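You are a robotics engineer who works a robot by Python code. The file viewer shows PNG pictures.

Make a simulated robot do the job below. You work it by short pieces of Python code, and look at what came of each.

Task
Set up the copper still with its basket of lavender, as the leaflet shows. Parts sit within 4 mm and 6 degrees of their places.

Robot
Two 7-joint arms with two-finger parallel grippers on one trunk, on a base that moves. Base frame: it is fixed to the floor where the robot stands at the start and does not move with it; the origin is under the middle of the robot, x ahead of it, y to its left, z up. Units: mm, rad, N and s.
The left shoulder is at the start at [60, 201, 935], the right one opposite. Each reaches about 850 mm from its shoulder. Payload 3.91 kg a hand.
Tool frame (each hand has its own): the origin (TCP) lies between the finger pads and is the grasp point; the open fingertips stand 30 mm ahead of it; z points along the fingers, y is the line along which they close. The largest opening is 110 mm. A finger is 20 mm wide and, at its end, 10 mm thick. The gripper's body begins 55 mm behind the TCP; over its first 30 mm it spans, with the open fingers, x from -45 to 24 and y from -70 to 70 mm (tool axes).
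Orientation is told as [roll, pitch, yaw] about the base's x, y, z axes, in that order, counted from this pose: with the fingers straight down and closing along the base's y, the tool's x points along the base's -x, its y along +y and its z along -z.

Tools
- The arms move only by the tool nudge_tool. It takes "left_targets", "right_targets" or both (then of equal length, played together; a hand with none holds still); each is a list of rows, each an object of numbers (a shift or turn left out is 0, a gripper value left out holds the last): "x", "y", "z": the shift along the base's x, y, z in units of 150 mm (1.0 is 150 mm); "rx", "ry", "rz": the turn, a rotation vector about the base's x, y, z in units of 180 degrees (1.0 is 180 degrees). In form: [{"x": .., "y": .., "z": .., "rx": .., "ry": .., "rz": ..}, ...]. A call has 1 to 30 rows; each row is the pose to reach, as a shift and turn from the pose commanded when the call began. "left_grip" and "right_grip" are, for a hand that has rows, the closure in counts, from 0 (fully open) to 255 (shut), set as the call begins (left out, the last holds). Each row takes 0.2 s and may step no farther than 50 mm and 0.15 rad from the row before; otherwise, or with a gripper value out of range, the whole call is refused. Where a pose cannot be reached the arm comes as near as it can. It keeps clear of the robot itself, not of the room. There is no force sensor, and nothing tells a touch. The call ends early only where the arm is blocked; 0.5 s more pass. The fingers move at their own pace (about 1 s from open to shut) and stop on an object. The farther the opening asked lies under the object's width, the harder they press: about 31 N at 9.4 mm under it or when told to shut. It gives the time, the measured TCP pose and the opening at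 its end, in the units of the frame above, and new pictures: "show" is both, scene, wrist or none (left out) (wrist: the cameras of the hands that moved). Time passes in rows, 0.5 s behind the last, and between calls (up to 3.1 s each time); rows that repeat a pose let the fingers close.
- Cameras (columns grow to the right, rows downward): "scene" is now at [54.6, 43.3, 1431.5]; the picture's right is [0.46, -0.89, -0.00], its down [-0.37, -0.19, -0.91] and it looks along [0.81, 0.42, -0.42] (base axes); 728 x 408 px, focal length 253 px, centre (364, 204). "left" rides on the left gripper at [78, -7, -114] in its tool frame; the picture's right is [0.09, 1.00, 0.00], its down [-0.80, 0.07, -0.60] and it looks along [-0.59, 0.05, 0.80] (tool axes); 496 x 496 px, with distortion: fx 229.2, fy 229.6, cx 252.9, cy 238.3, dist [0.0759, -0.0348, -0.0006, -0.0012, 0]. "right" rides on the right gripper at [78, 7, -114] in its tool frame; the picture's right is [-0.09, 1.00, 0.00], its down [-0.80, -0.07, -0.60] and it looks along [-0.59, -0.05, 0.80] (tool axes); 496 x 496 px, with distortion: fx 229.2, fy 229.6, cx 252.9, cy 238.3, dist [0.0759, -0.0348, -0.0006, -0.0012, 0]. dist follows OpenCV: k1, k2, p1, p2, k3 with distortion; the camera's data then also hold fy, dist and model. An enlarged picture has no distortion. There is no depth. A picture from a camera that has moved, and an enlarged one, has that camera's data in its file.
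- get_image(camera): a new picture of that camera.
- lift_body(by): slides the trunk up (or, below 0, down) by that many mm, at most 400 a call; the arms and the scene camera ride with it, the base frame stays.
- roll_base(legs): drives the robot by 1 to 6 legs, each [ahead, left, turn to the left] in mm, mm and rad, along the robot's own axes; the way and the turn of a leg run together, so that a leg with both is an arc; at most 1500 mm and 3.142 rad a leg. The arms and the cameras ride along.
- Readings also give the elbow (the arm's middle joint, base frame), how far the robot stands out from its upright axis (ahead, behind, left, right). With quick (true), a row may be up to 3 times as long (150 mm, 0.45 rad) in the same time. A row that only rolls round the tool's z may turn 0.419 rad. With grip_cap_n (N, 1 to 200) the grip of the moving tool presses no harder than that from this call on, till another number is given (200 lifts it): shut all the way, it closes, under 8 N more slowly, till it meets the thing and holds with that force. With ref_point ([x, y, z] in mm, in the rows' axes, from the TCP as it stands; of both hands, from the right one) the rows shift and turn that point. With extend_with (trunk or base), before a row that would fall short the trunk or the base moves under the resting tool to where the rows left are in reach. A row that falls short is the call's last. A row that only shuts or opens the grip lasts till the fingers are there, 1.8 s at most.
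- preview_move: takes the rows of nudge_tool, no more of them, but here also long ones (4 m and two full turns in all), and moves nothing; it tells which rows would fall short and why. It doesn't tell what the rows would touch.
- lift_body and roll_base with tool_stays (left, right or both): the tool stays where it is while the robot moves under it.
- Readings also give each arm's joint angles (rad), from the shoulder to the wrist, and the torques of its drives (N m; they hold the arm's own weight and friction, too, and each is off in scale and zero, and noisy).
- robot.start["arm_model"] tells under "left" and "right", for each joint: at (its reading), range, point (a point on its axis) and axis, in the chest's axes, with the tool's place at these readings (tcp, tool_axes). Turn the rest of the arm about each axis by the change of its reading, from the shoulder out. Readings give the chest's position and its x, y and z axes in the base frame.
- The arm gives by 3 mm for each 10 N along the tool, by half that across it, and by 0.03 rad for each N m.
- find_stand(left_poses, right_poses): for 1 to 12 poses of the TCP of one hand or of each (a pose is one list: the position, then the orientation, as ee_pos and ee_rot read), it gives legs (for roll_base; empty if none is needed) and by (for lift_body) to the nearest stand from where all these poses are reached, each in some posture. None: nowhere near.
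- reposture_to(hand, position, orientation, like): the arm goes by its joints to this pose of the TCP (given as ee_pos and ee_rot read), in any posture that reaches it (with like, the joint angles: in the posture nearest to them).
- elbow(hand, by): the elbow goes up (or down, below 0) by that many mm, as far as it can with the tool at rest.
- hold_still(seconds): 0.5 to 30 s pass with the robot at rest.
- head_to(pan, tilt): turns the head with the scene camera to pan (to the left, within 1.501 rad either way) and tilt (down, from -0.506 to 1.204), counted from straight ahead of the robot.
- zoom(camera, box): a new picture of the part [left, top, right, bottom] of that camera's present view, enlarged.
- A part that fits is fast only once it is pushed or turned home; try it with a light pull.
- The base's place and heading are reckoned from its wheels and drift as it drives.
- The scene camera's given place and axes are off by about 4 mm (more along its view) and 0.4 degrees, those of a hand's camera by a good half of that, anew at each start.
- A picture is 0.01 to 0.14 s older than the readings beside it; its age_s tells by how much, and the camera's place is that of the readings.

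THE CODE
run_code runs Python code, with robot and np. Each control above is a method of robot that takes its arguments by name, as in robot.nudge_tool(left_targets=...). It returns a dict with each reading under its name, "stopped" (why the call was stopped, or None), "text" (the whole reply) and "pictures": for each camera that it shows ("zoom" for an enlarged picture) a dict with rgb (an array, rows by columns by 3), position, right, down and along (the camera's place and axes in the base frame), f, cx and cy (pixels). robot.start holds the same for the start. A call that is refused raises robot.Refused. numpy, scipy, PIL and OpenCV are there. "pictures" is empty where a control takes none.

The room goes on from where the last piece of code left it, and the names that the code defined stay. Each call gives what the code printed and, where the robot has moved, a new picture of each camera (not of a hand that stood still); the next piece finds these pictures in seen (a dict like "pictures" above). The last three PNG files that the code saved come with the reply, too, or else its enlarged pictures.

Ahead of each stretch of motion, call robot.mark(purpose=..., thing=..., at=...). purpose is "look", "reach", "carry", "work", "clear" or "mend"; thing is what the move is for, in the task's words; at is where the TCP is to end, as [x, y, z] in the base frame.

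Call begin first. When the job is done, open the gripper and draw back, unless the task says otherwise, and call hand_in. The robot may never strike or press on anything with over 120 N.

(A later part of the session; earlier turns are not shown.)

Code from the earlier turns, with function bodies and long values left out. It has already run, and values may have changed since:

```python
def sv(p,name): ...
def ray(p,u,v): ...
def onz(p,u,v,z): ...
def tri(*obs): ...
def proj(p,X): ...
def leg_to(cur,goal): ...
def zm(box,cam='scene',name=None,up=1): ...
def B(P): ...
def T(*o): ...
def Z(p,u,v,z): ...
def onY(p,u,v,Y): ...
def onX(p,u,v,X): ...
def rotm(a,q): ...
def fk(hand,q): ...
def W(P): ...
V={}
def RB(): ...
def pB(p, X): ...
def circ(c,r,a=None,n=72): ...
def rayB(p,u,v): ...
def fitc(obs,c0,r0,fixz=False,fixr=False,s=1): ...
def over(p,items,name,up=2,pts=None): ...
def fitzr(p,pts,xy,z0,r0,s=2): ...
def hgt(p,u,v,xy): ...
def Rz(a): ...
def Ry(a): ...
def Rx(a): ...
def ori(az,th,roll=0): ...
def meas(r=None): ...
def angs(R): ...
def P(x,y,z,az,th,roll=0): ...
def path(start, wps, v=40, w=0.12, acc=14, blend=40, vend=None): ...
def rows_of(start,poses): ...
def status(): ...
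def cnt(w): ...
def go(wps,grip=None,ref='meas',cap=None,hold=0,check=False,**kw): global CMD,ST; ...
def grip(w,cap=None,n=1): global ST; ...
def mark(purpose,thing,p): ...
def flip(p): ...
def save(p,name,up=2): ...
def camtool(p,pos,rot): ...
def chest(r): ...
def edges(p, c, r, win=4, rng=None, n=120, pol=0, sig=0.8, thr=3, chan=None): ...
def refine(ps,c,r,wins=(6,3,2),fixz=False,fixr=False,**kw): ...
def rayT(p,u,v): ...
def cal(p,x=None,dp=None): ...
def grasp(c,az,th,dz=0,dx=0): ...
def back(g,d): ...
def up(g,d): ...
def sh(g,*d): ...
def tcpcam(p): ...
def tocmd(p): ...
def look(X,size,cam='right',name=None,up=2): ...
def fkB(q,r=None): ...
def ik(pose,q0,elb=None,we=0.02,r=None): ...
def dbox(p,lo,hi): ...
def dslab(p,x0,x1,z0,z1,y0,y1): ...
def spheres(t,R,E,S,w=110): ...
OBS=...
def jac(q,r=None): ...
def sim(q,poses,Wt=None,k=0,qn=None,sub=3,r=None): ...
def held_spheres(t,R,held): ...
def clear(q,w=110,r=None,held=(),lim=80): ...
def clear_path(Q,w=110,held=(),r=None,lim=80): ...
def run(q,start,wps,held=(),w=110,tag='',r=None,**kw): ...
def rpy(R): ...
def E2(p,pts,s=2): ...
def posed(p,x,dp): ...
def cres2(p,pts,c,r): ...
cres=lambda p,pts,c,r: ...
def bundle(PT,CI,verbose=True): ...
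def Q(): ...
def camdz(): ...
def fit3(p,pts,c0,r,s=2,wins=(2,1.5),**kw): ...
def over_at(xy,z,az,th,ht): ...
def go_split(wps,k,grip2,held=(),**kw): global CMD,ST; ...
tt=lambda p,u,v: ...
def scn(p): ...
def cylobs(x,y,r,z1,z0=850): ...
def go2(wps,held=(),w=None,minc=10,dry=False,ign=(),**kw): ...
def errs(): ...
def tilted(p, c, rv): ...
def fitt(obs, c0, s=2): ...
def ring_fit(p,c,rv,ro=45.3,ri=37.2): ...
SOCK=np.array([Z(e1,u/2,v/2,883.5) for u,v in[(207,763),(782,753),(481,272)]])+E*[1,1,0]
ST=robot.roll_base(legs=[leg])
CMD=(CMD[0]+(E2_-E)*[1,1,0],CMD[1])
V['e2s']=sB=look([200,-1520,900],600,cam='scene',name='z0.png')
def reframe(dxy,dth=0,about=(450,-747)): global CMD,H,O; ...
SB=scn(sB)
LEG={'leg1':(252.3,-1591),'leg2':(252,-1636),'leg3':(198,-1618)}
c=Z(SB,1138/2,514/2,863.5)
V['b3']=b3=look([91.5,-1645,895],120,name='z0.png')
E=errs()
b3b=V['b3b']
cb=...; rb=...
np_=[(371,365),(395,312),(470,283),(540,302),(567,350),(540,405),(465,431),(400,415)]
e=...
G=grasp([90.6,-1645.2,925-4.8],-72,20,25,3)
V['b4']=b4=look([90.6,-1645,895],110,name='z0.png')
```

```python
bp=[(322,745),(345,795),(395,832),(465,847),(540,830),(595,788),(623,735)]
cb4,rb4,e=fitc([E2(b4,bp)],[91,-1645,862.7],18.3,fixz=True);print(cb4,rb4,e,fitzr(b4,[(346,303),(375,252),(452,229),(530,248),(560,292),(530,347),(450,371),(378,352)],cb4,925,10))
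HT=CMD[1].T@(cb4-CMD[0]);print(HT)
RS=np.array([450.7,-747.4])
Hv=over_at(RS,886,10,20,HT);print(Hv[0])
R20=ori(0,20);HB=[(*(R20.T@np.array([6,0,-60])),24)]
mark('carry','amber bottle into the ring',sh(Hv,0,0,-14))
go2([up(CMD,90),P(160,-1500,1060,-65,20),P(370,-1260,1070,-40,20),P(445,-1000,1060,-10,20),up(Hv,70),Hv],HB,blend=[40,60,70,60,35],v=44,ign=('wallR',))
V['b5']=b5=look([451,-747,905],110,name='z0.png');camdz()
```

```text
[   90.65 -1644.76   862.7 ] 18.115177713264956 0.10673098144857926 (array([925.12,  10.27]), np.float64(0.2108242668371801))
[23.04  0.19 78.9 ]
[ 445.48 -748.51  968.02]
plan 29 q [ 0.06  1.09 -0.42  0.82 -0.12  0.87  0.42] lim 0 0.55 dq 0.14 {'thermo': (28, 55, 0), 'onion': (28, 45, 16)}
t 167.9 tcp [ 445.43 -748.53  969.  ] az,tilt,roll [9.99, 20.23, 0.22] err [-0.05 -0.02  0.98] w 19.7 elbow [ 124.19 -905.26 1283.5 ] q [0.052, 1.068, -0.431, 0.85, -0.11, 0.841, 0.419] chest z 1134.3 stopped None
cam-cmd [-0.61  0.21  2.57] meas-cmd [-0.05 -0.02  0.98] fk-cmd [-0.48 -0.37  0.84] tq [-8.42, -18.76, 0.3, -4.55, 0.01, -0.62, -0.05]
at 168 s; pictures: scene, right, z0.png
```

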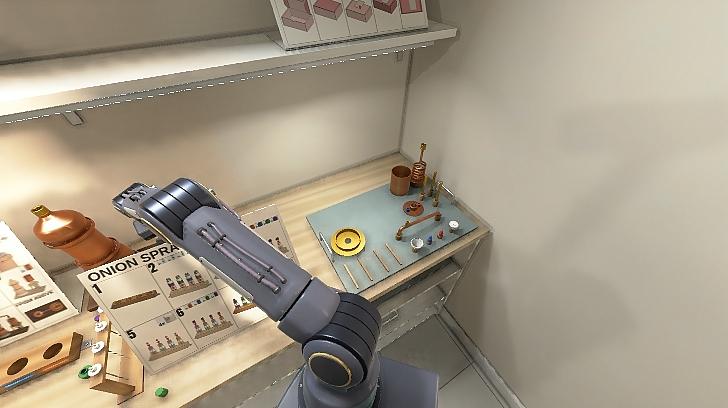

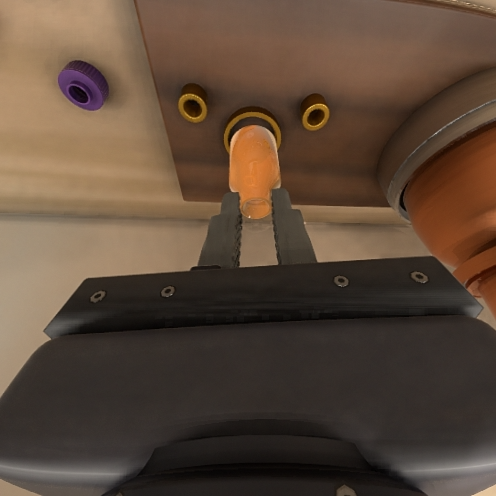

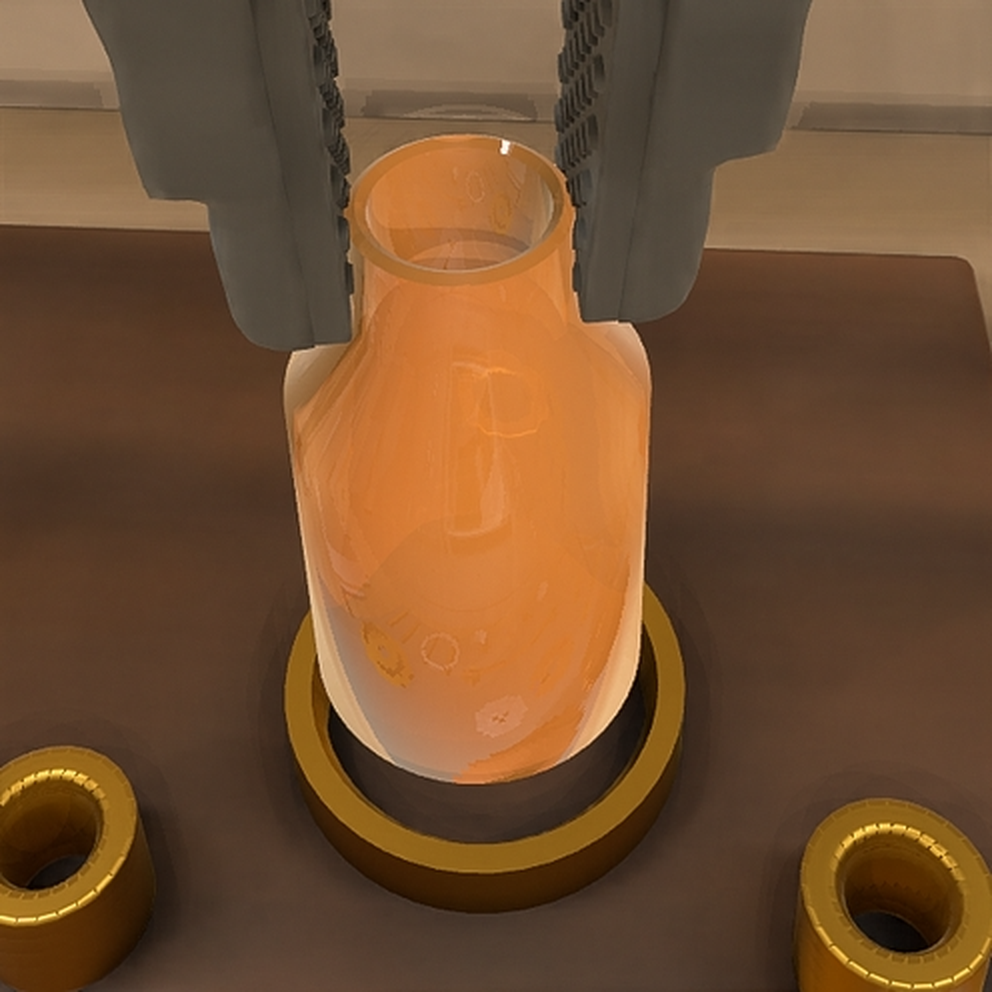

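```python
import inspect
status()
print(OBS.keys())
```

```text
t 167.9 tcp [ 445.43 -748.53  969.  ] az,tilt,roll [9.99, 20.23, 0.22] err [-0.05 -0.02  0.98] w 19.7 elbow [ 124.19 -905.26 1283.5 ] q [0.052, 1.068, -0.431, 0.85, -0.11, 0.841, 0.419] chest z 1134.3 stopped None
dict_keys(['onion', 'wallR', 'wallB', 'lav', 'rack', 'shelf', 'bracket', 'pipe', 'can', 'stackL', 'funnel', 'coil', 'leg1', 'leg2', 'leg3', 'thermo', 'handleR'])
at 168 s; pictures: none, as the robot has not moved
```

```python
b5=V['b5']
ring=[(310,607),(285,700),(305,785),(380,850),(485,873),(590,848),(665,780),(687,690),(647,585)]
bot=[(317,670),(340,725),(400,768),(475,785),(550,768),(610,727),(639,672)]
print(fit3(b5,ring,(450,-747,878.5),23.2,wins=None))
print(fitc([E2(b5,ring)],np.array([450,-747,878.5]),23.2,fixz=True))
bb=CMD[0]+CMD[1]@HT;print('bottom by HT',bb)
print(fit3(b5,bot,bb,18.2,wins=None))
print(fitc([E2(b5,bot)],bb,18.2,fixz=True))
print(errs())
c1=fitc([E2(b5,ring)],np.array([450,-747,878.5]),23.2,fixz=True)
c2=fitc([E2(b5,bot)],bb,18.2,fixz=True)
over(b5,[circ(c1[0],c1[1]),circ(c2[0],c2[1])],'o.png')
```

```text
(array([ 451.77, -747.29,  876.38]), 0.19)
(array([ 450.34, -747.49,  878.5 ]), np.float64(22.90683220154405), 0.18278649247101608)
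bottom by HT [ 450.7 -747.4  886. ]
(array([ 449.25, -747.22,  888.87]), 0.09)
(array([ 451.27, -746.94,  886.  ]), np.float64(18.528112224132535), 0.09329680070405319)
[-0.38 -0.06  1.46]
at 168 s; pictures: o.png
```

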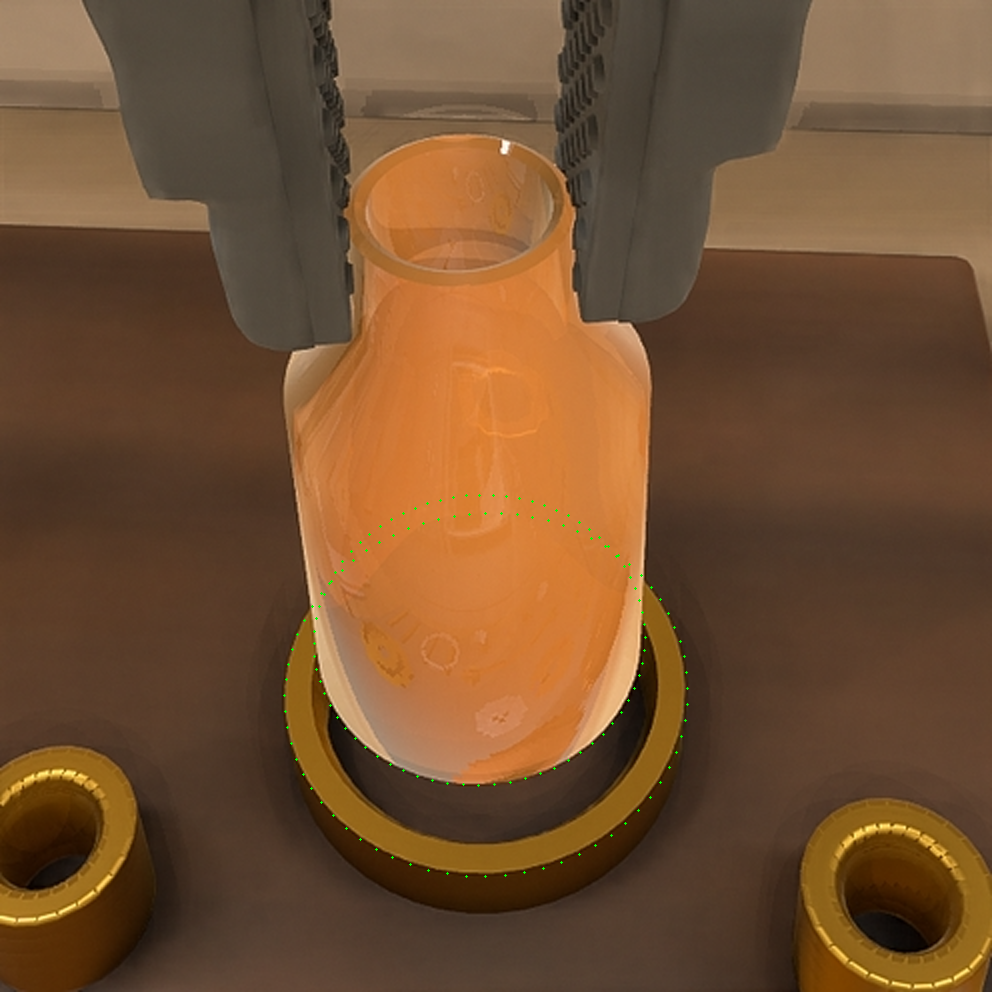

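```python
neck=[(352,208),(368,165),(410,141),(468,134),(525,146),(562,177),(575,215),(558,252),(515,276),(460,283),(405,272),(365,245)]
c,e=fit3(b5,neck,(450,-747,948),10.5,wins=None);print(c,e)
print(fitc([E2(b5,neck)],np.array([450,-747,948.]),10.5,fixz=True))
socR=[(830,870),(850,822),(900,799),(950,815),(985,860)]
socL=[(0,775),(40,750),(75,746),(120,770),(138,820),(115,880),(60,920),(10,925)]
print(fit3(b5,socL,(425,-704,883.5),9.5,wins=None))
print(fitc([E2(b5,socL)],np.array([425,-704,882.]),9.5,fixz=True))
```

```text
[ 453.21 -747.42  946.39] 0.24
(array([ 451.34, -747.67,  948.  ]), np.float64(10.318464572274156), 0.24091088014343282)
(array([ 427.55, -703.62,  880.83]), 0.13)
(array([ 426.91, -704.05,  882.  ]), np.float64(9.428393794086949), 0.12532298271464345)
at 168 s; pictures: none, as the robot has not moved
```

```python
g=sh(CMD,0.2,0,-16)
mark('carry','amber bottle',g)
go2([g],v=40,held=[(23,0,60,19)],ign=('stackL',))
b6=look((450,-747,900),110);print(errs());camdz()
```

```text
plan 3 q [ 0.06  1.1  -0.43  0.84 -0.11  0.83  0.42] lim 3 0.8 dq 0.02 {'onion': (25, 17, 2)}
t 168.8 tcp [ 445.71 -747.48  953.1 ] az,tilt,roll [9.95, 20.23, 0.11] err [0.03 1.02 1.08] w 19.7 elbow [ 127.27 -901.2  1274.9 ] q [0.059, 1.091, -0.431, 0.855, -0.11, 0.812, 0.424] chest z 1134.3 stopped None
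[-0.4   0.4   1.76]
cam-cmd [-0.3   0.2   2.57] meas-cmd [0.03 1.02 1.08] fk-cmd [-0.92 -0.03  1.64] tq [-9.22, -16.74, 0.17, -4.51, 0.07, -0.29, 0.13]
at 169 s; pictures: scene, right, 343_zoom.png
```

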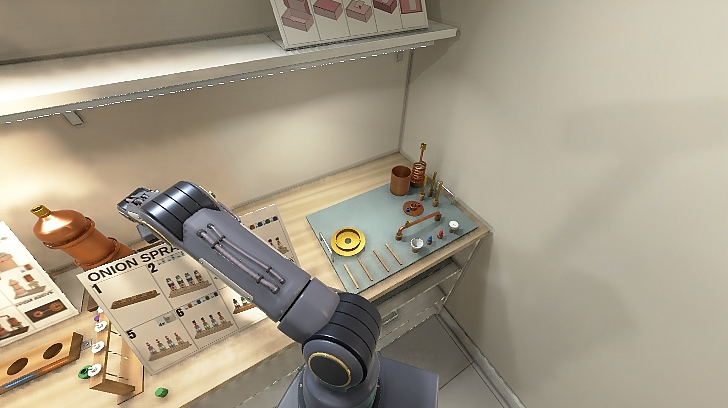

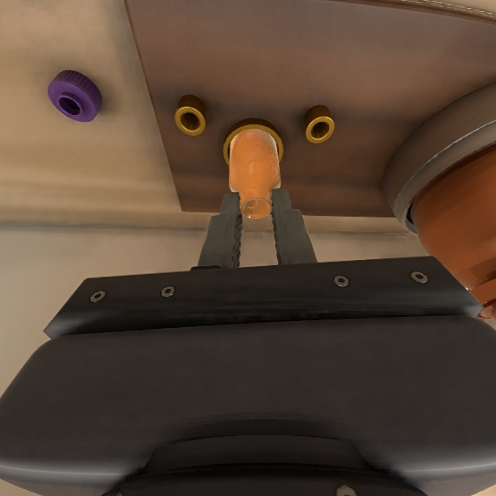

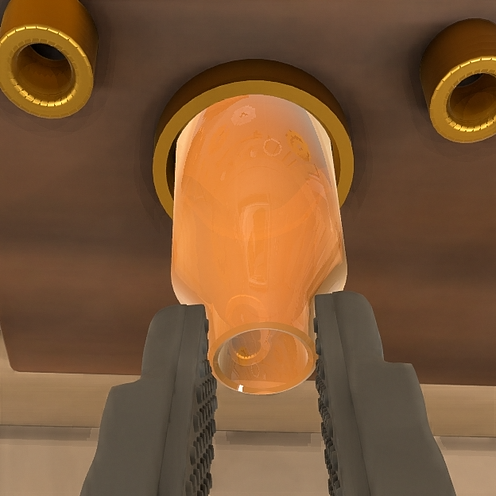

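```python
s1=look((65,-1450,890),200,cam='scene',name='z0.png')
s2=look((230,-1590,930),260,cam='scene',name='z1.png')
```

```text
at 169 s; pictures: z0.png, z1.png
```

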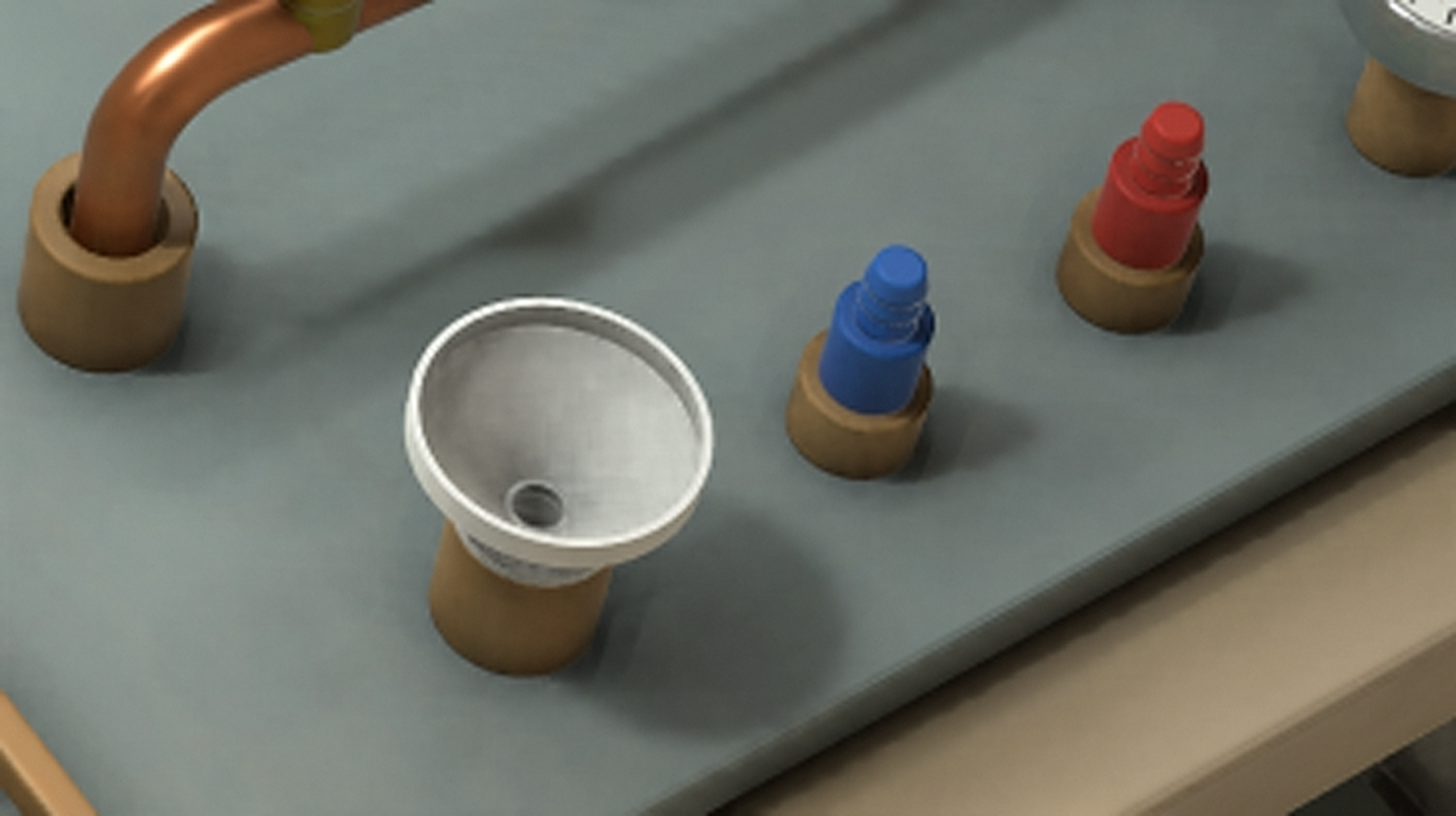

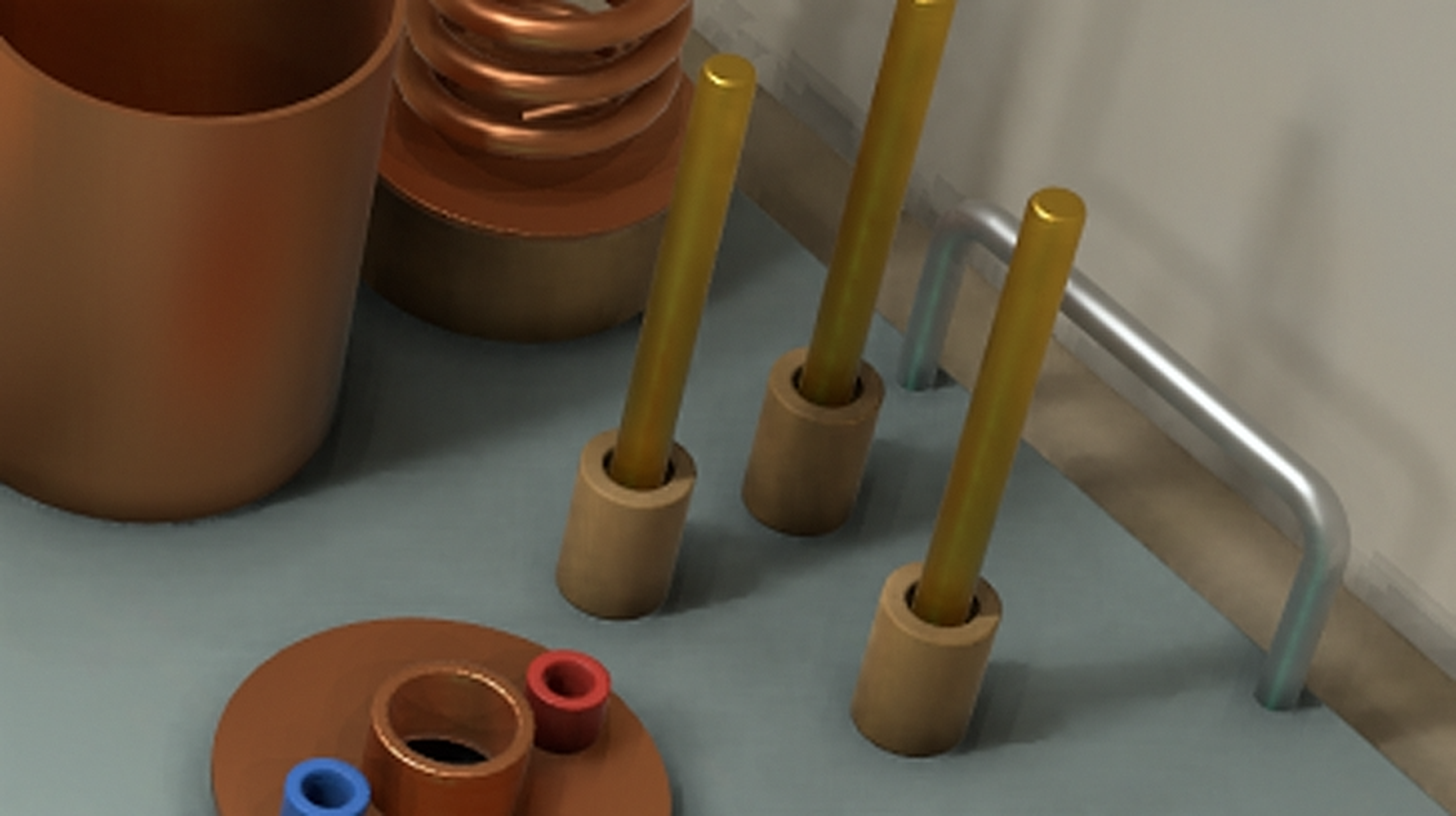

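```python
s1c=scn(s1)
rim=[(407,420),(430,350),(480,310),(540,297),(610,310),(670,352),(712,440),(690,500),(640,537),(575,548),(500,530),(440,485)]
print(fitc([E2(s1c,rim)],np.array([65,-1415,905.]),21,fixz=True))
print(Z(s1c,520/2,615/2,863.5))
OBS['bottle']=cylobs(450.7,-747.4,19,934)
start=CMD
for az in(-40,-60,-75,-90):
  for th in (20,):
    gf=grasp((65,-1415,902.5),az,th,22,3)
    wps=[up(start,60),P(440,-950,1065,0,th),P(370,-1230,1065,az*0.5,th),up(gf,90),up(gf,35)]
    q=run(Q(),start,wps,w=62,tag=f'{az} {th}',v=48,blend=[30,90,100,50])
    q=run(q,wps[-1],[gf],w=62,tag='  down')
```

```text
(array([   65.04, -1414.91,   905.  ]), np.float64(20.167767996372536), 0.21454835352724713)
[   62.18 -1413.82   863.5 ]
-40 20 24 q [ 1.39  0.28 -0.63  2.04  1.18  0.47 -1.46] E [   14. -1189.  1408.] err 0.0 lim 3 0.61 dq 0.27 {'onion': (15, 45, 10), 'bottle': (6, 51, 0), 'pipe': (30, 51, 23), 'funnel': (24, 47, 23)}
  down 3 q [ 1.46  0.38 -0.55  2.04  1.41  0.45 -1.68] E [   31. -1211.  1386.] err 0.0 lim 3 0.61 dq 0.14 {'pipe': (25, 51, 1), 'funnel': (2, 51, 2)}
-60 20 23 q [ 1.32  0.26 -0.61  2.06  0.99  0.3  -0.9 ] E [   12. -1180.  1413.] err 0.0 lim 3 0.59 dq 0.31 {'onion': (17, 45, 10), 'bottle': (6, 51, 0), 'pipe': (23, 51, 22), 'funnel': (24, 47, 22)}
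  down 3 q [ 1.5   0.34 -0.41  2.06  1.31  0.23 -1.22] E [   21. -1208.  1394.] err 0.0 lim 3 0.59 dq 0.19 {'pipe': (17, 51, 1), 'funnel': (2, 51, 2)}
-75 20 23 q [ 1.22  0.26 -0.65  2.05  0.61  0.24 -0.23] E [   18. -1174.  1413.] err 0.0 lim 3 0.6 dq 0.27 {'onion': (17, 45, 10), 'bottle': (6, 51, 0), 'pipe': (18, 51, 22), 'funnel': (24, 47, 22)}
  down 3 q [ 1.45  0.34 -0.4   2.05  0.77  0.13 -0.4 ] E [   24. -1203.  1395.] err 0.0 lim 3 0.6 dq 0.15 {'pipe': (14, 51, 1), 'funnel': (2, 51, 2)}
-90 20 24 q [ 1.06  0.31 -0.8   2.02  0.31  0.28  0.36] E [   35. -1163.  1407.] err 0.0 lim 3 0.63 dq 0.21 {'onion': (20, 45, 10), 'bottle': (6, 51, 0), 'pipe': (14, 51, 23), 'funnel': (24, 47, 23)}
  down 3 q [ 1.21  0.39 -0.62  2.02  0.41  0.18  0.28] E [   50. -1185.  1387.] err 0.0 lim 3 0.63 dq 0.1 {'pipe': (13, 51, 1), 'funnel': (2, 51, 2)}
at 169 s; pictures: none, as the robot has not moved
```

```python
mark('clear','amber bottle',up(CMD,60))
grip(60)
b7=look((450,-747,900),110,name='z0.png')
gf=grasp((65,-1415,902.5),-40,20,22,3)
mark('reach','funnel',gf)
go2([up(CMD,60),P(445,-950,1068,0,20),P(375,-1230,1068,-20,20),up(gf,90),up(gf,30)],v=46,blend=[30,90,100,50],ign=('bottle','funnel'),vend=10)
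f1=look((65,-1415,895),110,name='z1.png');print(errs())
```

```text
t 169.8 tcp [ 445.74 -748.12  953.3 ] az,tilt,roll [9.95, 20.23, 0.11] err [0.06 0.38 1.28] w 59.8 elbow [ 124.38 -900.95 1277.2 ] q [0.059, 1.093, -0.431, 0.853, -0.11, 0.812, 0.426] chest z 1134.3 stopped None
plan 25 q [ 1.4   0.3  -0.62  2.04  1.21  0.47 -1.49] lim 3 0.61 dq 0.25 {'onion': (20, 45, 10), 'pipe': (28, 51, 24)}
t 175.9 tcp [   60.15 -1410.55   954.2 ] az,tilt,roll [-40.47, 20.28, 0.11] err [-1.24  1.43  0.  ] w 59.8 elbow [   15.6  -1191.01  1409.  ] q [1.4, 0.293, -0.618, 2.056, 1.241, 0.463, -1.515] chest z 1135.1 stopped None
[-1.3   1.4   0.22]
at 176 s; pictures: scene, right, z0.png, z1.png
```

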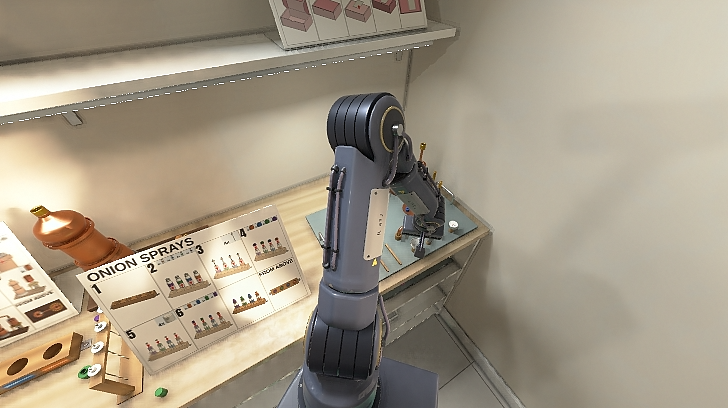

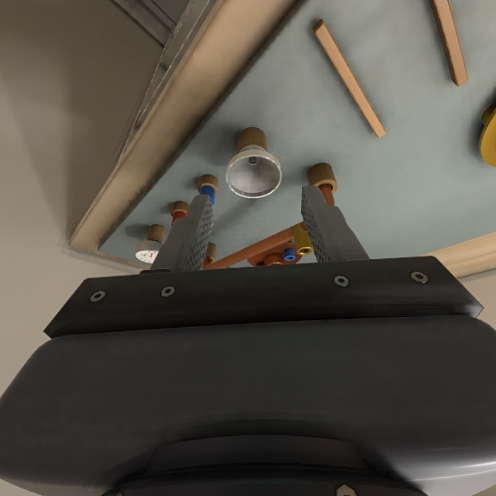

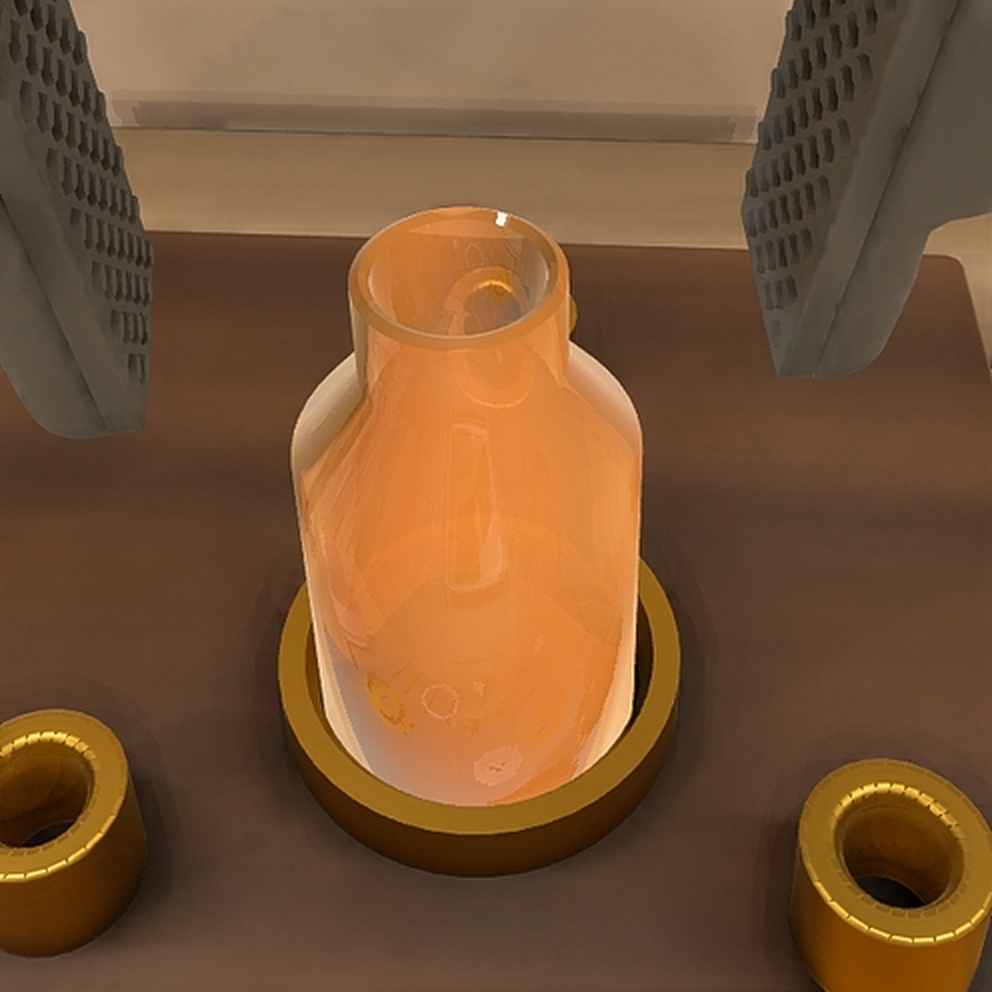

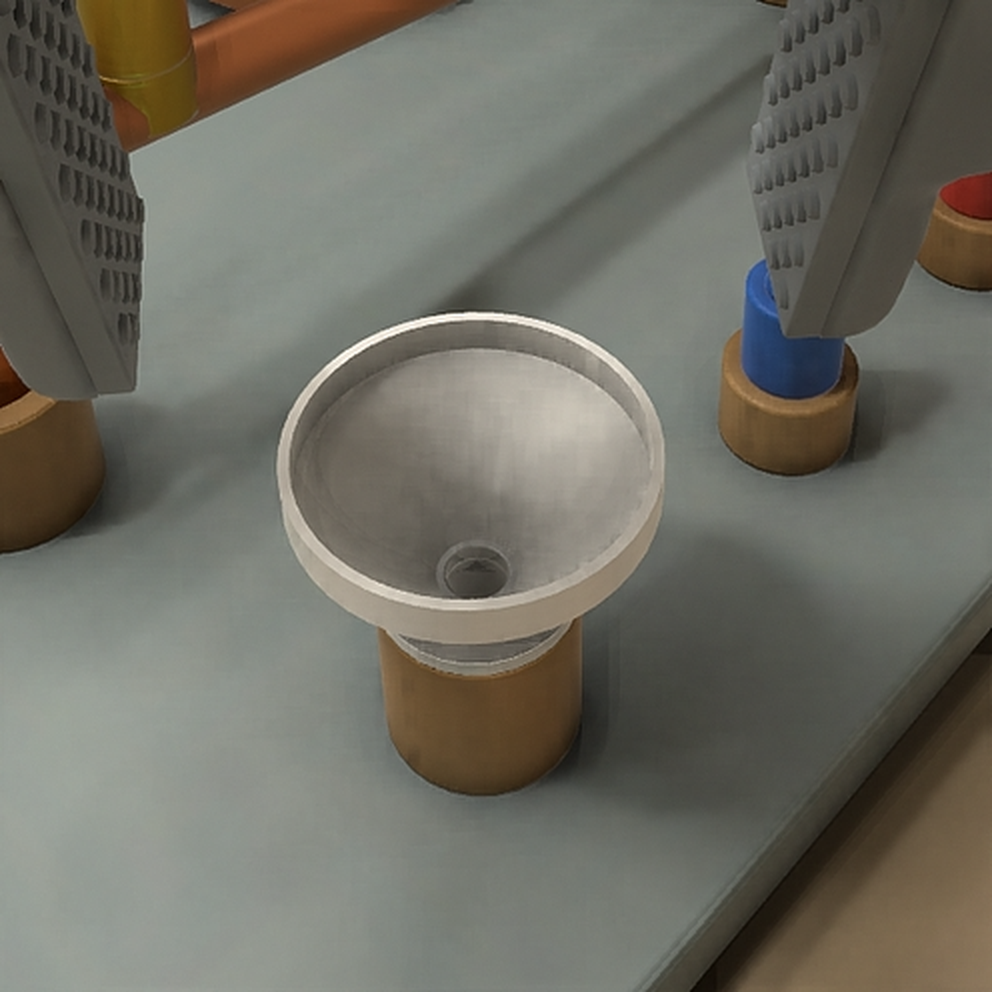

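```python
neck=[(349,280),(365,238),(405,214),(460,206),(520,216),(558,243),(570,280),(553,320),(510,343),(458,350),(400,339),(362,313)]
print('bottle neck',fit3(b7,neck,(450,-747,934),10.35,wins=None), fitzr(b7,neck,(451,-747.4),933,10.4))
rim=[(278,470),(293,408),(340,353),(400,322),(470,311),(545,322),(605,355),(648,410),(664,470),(648,530),(600,580),(540,604),(475,611),(405,601),(340,570),(295,525)]
hb=[(388,735),(400,758),(420,777),(450,791),(480,796),(512,791),(540,778),(563,757),(578,730)]
c,r,e=fitc([E2(f1,hb)],np.array([65,-1415,863.3]),12,fixz=True);print('holder',c,r,e)
print(fitzr(f1,rim,c[:2],905,20))
for z in (900,903,905,908):print(fitc([E2(f1,rim)],np.array([65,-1415,z]),20,fixz=True))
print(fitc([E2(f1,rim)],np.array([65,-1415,905.]),20))
low=[(290,545),(320,590),(380,625),(475,642),(560,627),(620,590),(655,535)]
print(fitzr(f1,low,c[:2],900,20))
```

```text
bottle neck (array([ 449.  , -747.98,  935.1 ]), 0.16) (array([933.37,  10.56]), np.float64(0.5416210251993194))
holder [   65.77 -1415.96   863.3 ] 11.660389473943274 0.02131859772289756
(array([906.23,  19.86]), np.float64(0.7157628937751463))
(array([   69.88, -1420.03,   900.  ]), np.float64(20.8526635000472), 0.34794854500371264)
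(array([   67.87, -1418.17,   903.  ]), np.float64(20.377935232773975), 0.33985890817791303)
(array([   66.54, -1416.93,   905.  ]), np.float64(20.061438576436707), 0.3344693805387372)
(array([   64.53, -1415.06,   908.  ]), np.float64(19.586676605834878), 0.32639075894321645)
(array([  -18.1 , -1338.24,  1031.74]), np.float64(4.537143621445538e-05), 0.003024211687810909)
(array([901.74,  20.02]), np.float64(0.29608555424544314))
at 176 s; pictures: none, as the robot has not moved
```

```python
gf=grasp((65.5,-1415.7,904),-40,20,22,3)
mark('reach','funnel',gf)
go2([gf],v=40,ign=('funnel',))
grip(30,cap=10)
f2=look((65,-1415,895),90,name='z1.png');print(errs())
```

```text
plan 3 q [ 1.45  0.38 -0.56  2.04  1.41  0.45 -1.67] lim 3 0.61 dq 0.11 {'pipe': (25, 51, 1)}
t 176.9 tcp [   61.98 -1411.86   926.4 ] az,tilt,roll [-40.47, 20.28, 0.11] err [0.09 0.81 0.7 ] w 59.8 elbow [   32.61 -1209.21  1387.8 ] q [1.456, 0.379, -0.555, 2.047, 1.424, 0.45, -1.681] chest z 1135.1 stopped None
t 178.8 tcp [   61.72 -1411.56   926.3 ] az,tilt,roll [-40.34, 20.28, 0.0] err [-0.18  1.11  0.6 ] w 39.3 elbow [   31.13 -1209.19  1388.  ] q [1.454, 0.379, -0.555, 2.047, 1.419, 0.447, -1.677] chest z 1135.1 stopped None
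[-0.37  0.78  0.8 ]
at 179 s; pictures: scene, right, z1.png
```

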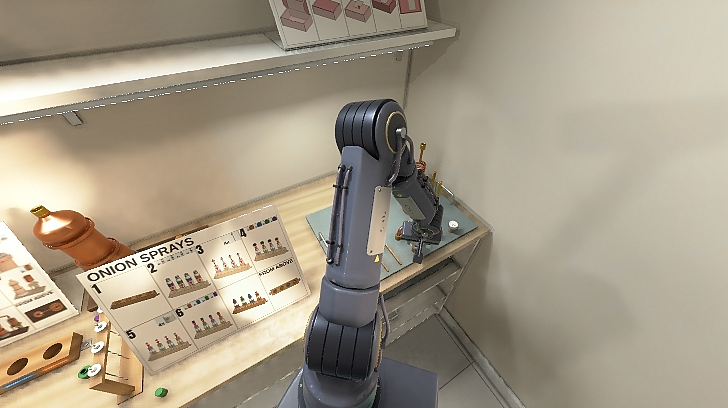

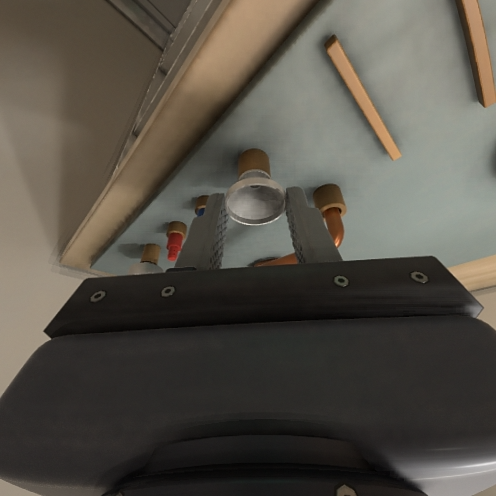

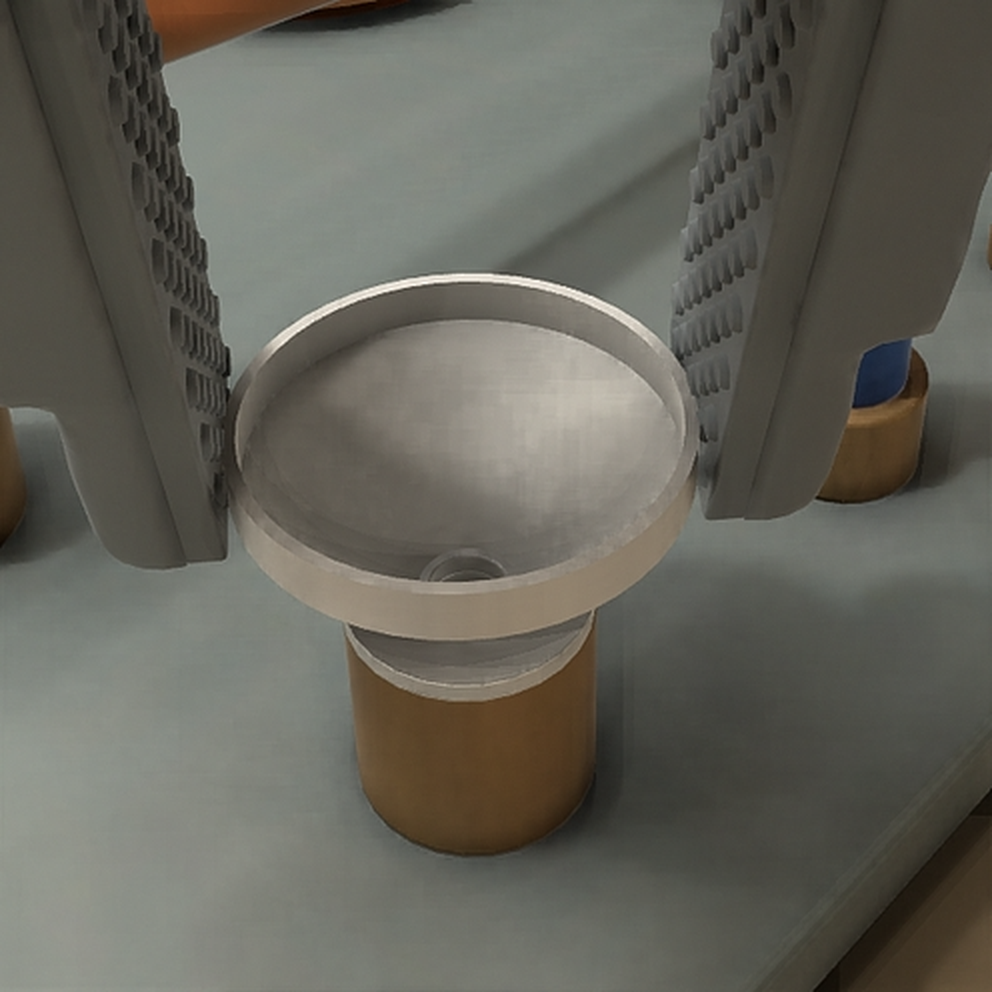

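```python
rim=[(227,440),(245,375),(300,318),(380,282),(462,273),(550,283),(630,318),(680,372),(697,430),(675,505),(620,555),(545,586),(465,595),(380,585),(300,553),(248,505)]
hb=[(360,790),(385,825),(420,846),(470,855),(520,848),(560,826),(590,785)]
c,r,e=fitc([E2(f2,hb)],np.array([65,-1415,862.7]),12,fixz=True);print('holder',c,r,e)
print(fit3(f2,rim,(65,-1416,905),20,wins=None), fitzr(f2,rim,c[:2],905,20))
fl=[(348,640),(370,671),(415,694),(470,701),(525,694),(570,668),(593,632)]
print(fitzr(f2,fl,c[:2],885,12))
cr,_=fit3(f2,rim,(65,-1416,905),20,wins=None)
HT=CMD[1].T@(np.array([c[0],c[1],885.5])-CMD[0]);print(HT, CMD[1].T@(cr-CMD[0]))
```

```text
holder [   65.53 -1415.54   862.7 ] 11.758635445371342 0.028023155954737734
(array([   65.69, -1416.07,   904.77]), 0.26) (array([905.19,  19.91]), np.float64(0.5240262444137695))
(array([883.34,  11.71]), np.float64(0.2937410382639484))
[ 9.41  0.14 39.35] [ 2.38 -0.16 21.4 ]
at 179 s; pictures: none, as the robot has not moved
```

```python
HT=CMD[1].T@(np.array([65.55,-1415.6,883.3])-CMD[0])
OBS['funnel']=cylobs(65,-1415,12,885)
hv=over_at((450.8,-747.5),963,10,20,HT)
mark('carry','funnel',over_at((450.8,-747.5),935,10,20,HT))
held=[(3,0,24,21),(HT[0],0,HT[2],12),(HT[0]+6,0,HT[2]+16,6)]
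go2([up(CMD,100),P(375,-1230,1078,-15,20),P(445,-950,1078,5,20),up(hv,50),hv],v=46,blend=[55,100,90,35],ign=('bottle','funnel'),held=held,vend=9)
f3=look((450,-747,955),110,name='z1.png');print(errs())
```

```text
plan 26 q [ 0.05  1.03 -0.4   0.79 -0.14  0.94  0.42] lim 3 0.61 dq 0.32 {'pipe': (31, 51, 0), 'onion': (27, 45, 14)}
t 185.0 tcp [ 446.21 -746.24 1005.6 ] az,tilt,roll [9.78, 20.0, 0.27] err [0.   2.18 0.2 ] w 39.3 elbow [ 121.3  -914.22 1296.1 ] q [0.052, 1.019, -0.384, 0.813, -0.162, 0.925, 0.433] chest z 1135.5 stopped None
[0.36 1.84 1.5 ]
at 185 s; pictures: scene, right, z1.png
```

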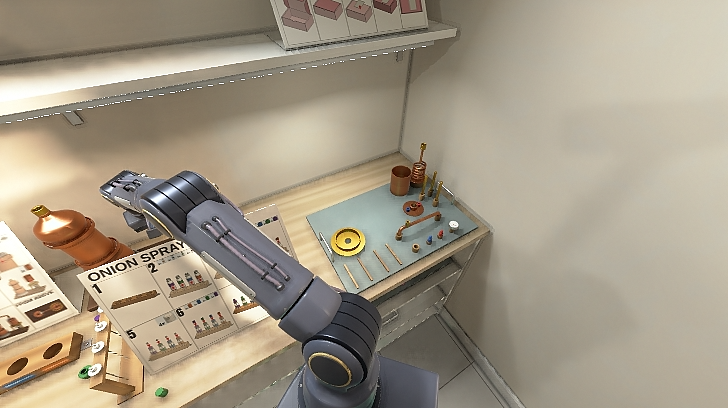

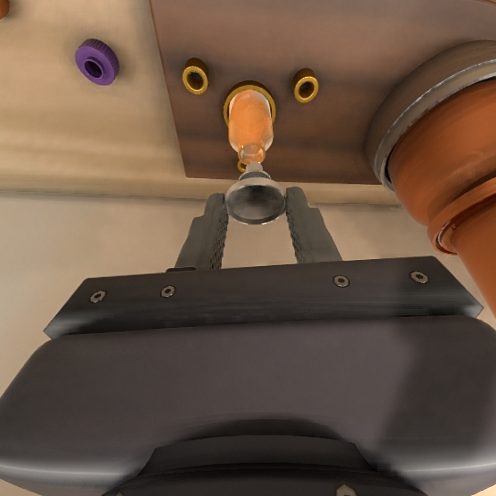

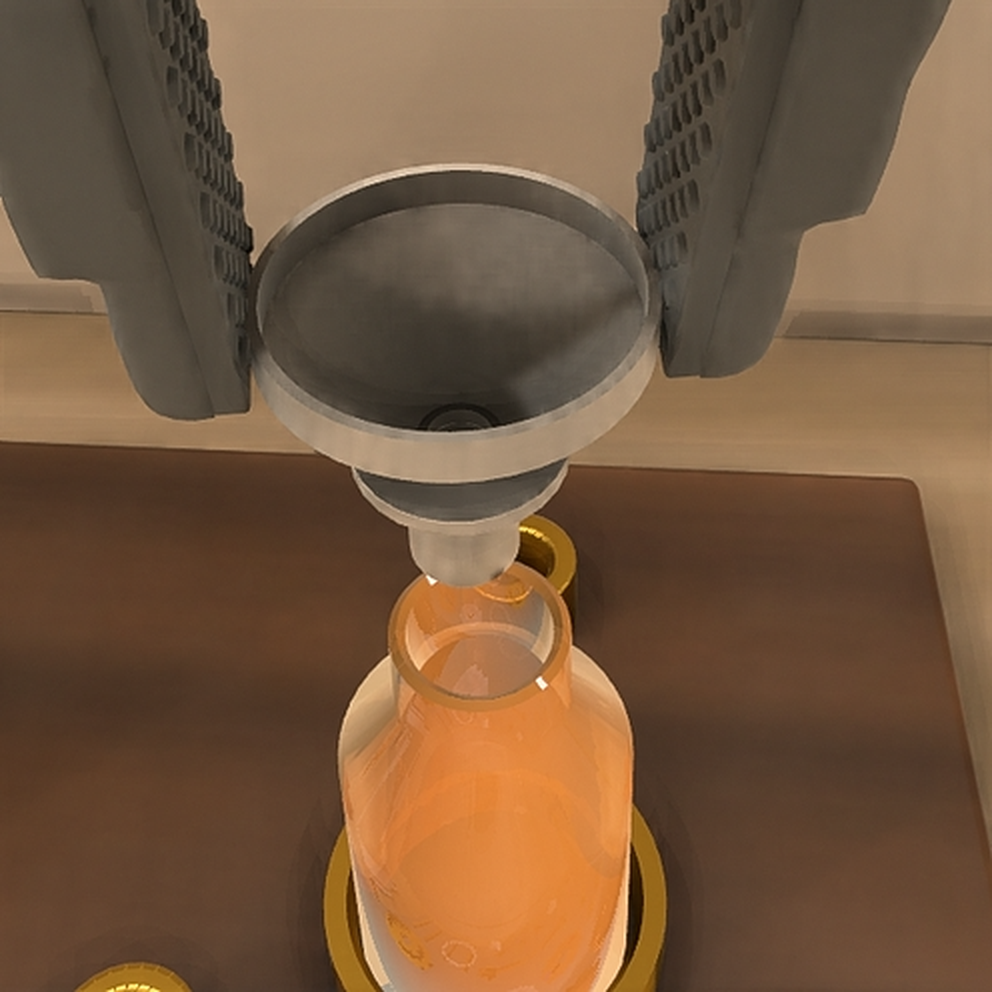

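```python
neck=[(389,636),(398,600),(425,574),(540,577),(563,602),(572,638),(560,676),(525,702),(480,710),(435,701),(402,674)]
print('neck',fit3(f3,neck,(450,-747,934),10.45,wins=None),fitc([E2(f3,neck)],np.array([450,-747,933.5]),10.4,fixz=True))
fl=[(354,474),(375,503),(415,523),(460,529),(510,521),(548,500),(568,468)]
print('flange',fitc([E2(f3,fl)],np.array([450,-747,963]),11.7,fixz=True))
tip=[(412,552),(420,570),(440,582),(465,586),(490,581),(510,567),(519,548)]
print('tip',fitzr(f3,tip,(450.8,-747.5),945,6))
ring=[(324,900),(330,850),(343,825),(634,805),(655,840),(667,895),(660,950),(335,960)]
print('ring',fitc([E2(f3,ring)],np.array([450,-747,877.2]),23,fixz=True))
```

```text
neck (array([ 450.95, -748.48,  932.73]), 0.14) (array([ 450.38, -748.56,  933.5 ]), np.float64(10.39363394343639), 0.14146578194578147)
flange (array([ 451.55, -747.38,  963.  ]), np.float64(11.772956421738888), 0.0862359370548432)
tip (array([948.22,   6.  ]), np.float64(0.2539919705370126))
ring (array([ 451.89, -748.62,  877.2 ]), np.float64(23.07068511002307), 0.14441261183254422)
at 185 s; pictures: none, as the robot has not moved
```

```python
g=sh(CMD,-0.3,-0.5,-29.8)
mark('carry','funnel',g)
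go2([g],v=20,acc=10,vend=5,held=held,ign=('bottle',))
f4=look((450,-747,935),100,name='z1.png');print(errs());camdz()
```

```text
plan 5 q [ 0.07  1.06 -0.38  0.83 -0.16  0.87  0.44] lim 3 0.78 dq 0.02 {}
t 186.4 tcp [ 443.94 -748.65  978.1 ] az,tilt,roll [9.78, 20.11, 0.27] err [-1.97  0.27  2.5 ] w 39.3 elbow [ 122.88 -909.22 1285.  ] q [0.066, 1.052, -0.384, 0.845, -0.162, 0.86, 0.443] chest z 1135.5 stopped None
[-1.24  0.71  1.73]
cam-cmd [-0.55  1.66  1.03] meas-cmd [-1.97  0.27  2.5 ] fk-cmd [-1.19  0.2   1.67] tq [-8.24, -17.54, -0.05, -4.22, 0.03, -0.42, 0.03]
at 186 s; pictures: scene, right, z1.png
```

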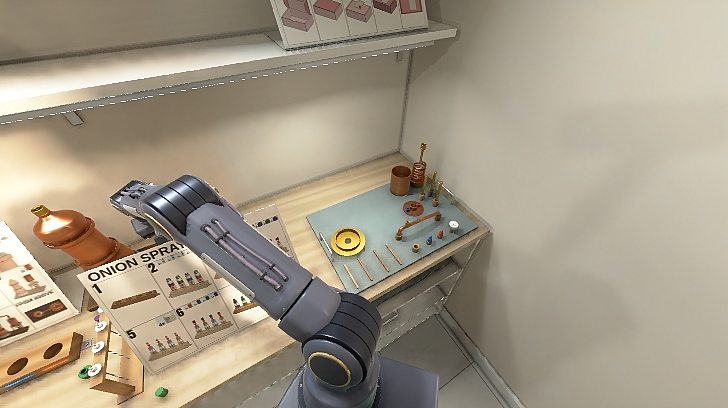

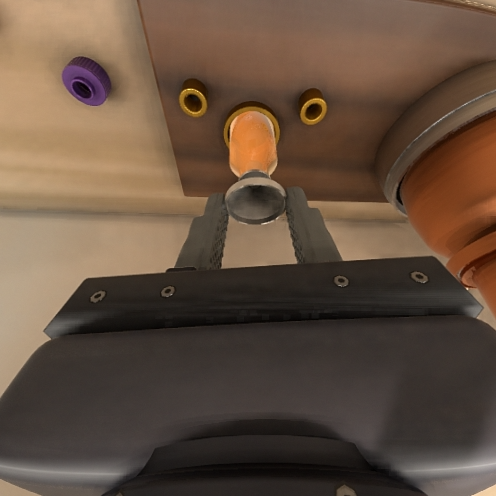

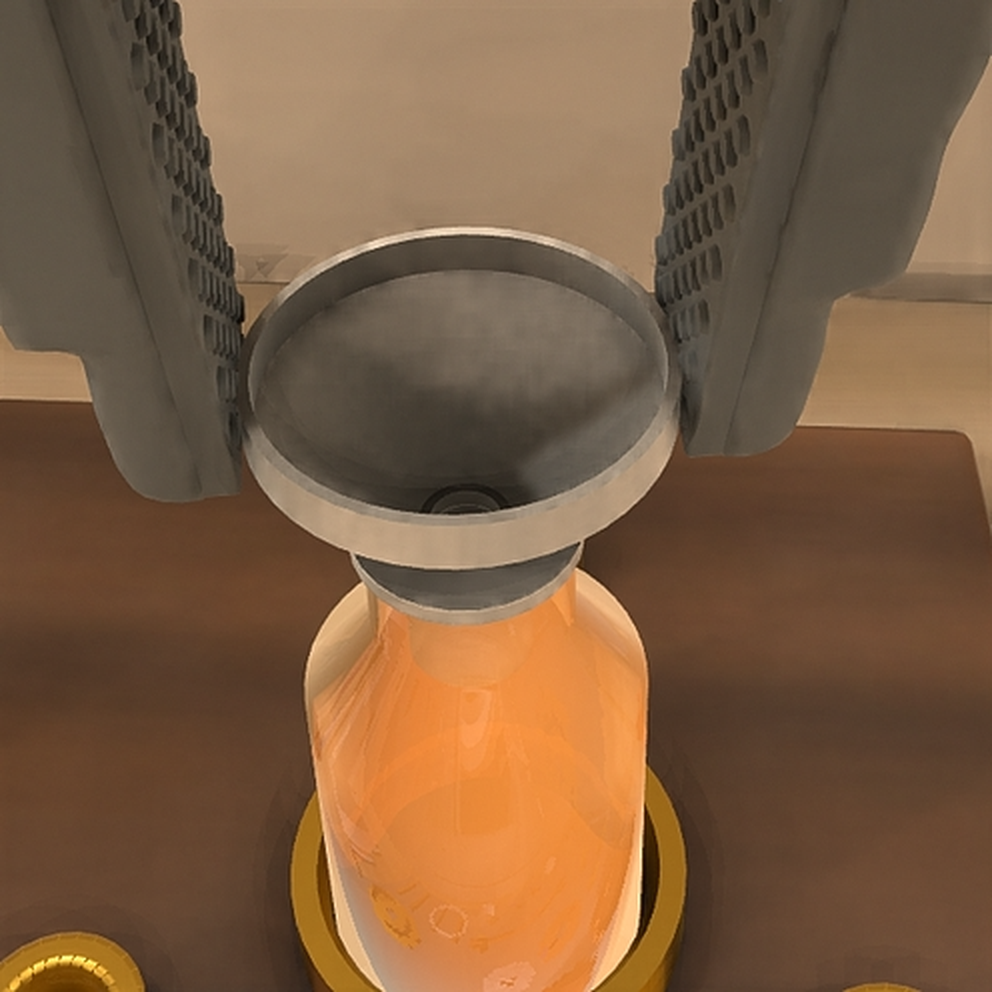

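```python
OBS['bottle']=cylobs(450.7,-747.4,20.5,957)
LEG={'leg3':(194.5,-1615),'leg1':(250,-1590),'leg2':(249,-1634)}
sv=dict(OBS)
for az in(-40,-55,-70):
  for th in (20,30):
    q=Q();start=CMD
    OBS.update(sv)
    for k,sk in (('leg3','B'),('leg1','L'),('leg2','R')):
        gl=grasp((*LEG[k],974),az,th,17,2)
        wps=[up(start,60),P(445,-950,1075,0,th),P(370,-1230,1085,az*0.5,th),up(gl,90),up(gl,35),gl]
        OBS[k]=cylobs(*LEG[k],12,891)
        q=run(q,start,wps,w=32,tag=f'{az} {th} {k}',v=48,blend=[30,90,100,50,5])
        gp=grasp((*SOCK[sk][:2],982),5,th,17,2)
        q=run(q,gl,[up(gl,160),P(375,-1230,1150,az*.4,th),P(445,-950,1150,0,th),up(gp,70),gp],w=10,tag='   place',v=48)
        start=gp
OBS.update(sv);print(SOCK)
```

```text
-40 20 leg3 26 q [ 1.66  0.74 -0.46  0.94  0.71  0.93 -0.71] E [   57. -1287.  1294.] err 0.0 lim 0 0.59 dq 0.14 {'bottle': (-6, 51, 0), 'onion': (27, 45, 10), 'wallR': (32, 25, 22), 'leg1': (23, 51, 24), 'leg2': (36, 51, 24)}
Traceback (most recent call last):
  File "code119", line 13, in <module>
    gp=grasp((*SOCK[sk][:2],982),5,th,17,2)
               ~~~~^^^^
IndexError: only integers, slices (`:`), ellipsis (`...`), numpy.newaxis (`None`) and integer or boolean arrays are valid indices
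at 186 s; pictures: none, as the robot has not moved
```

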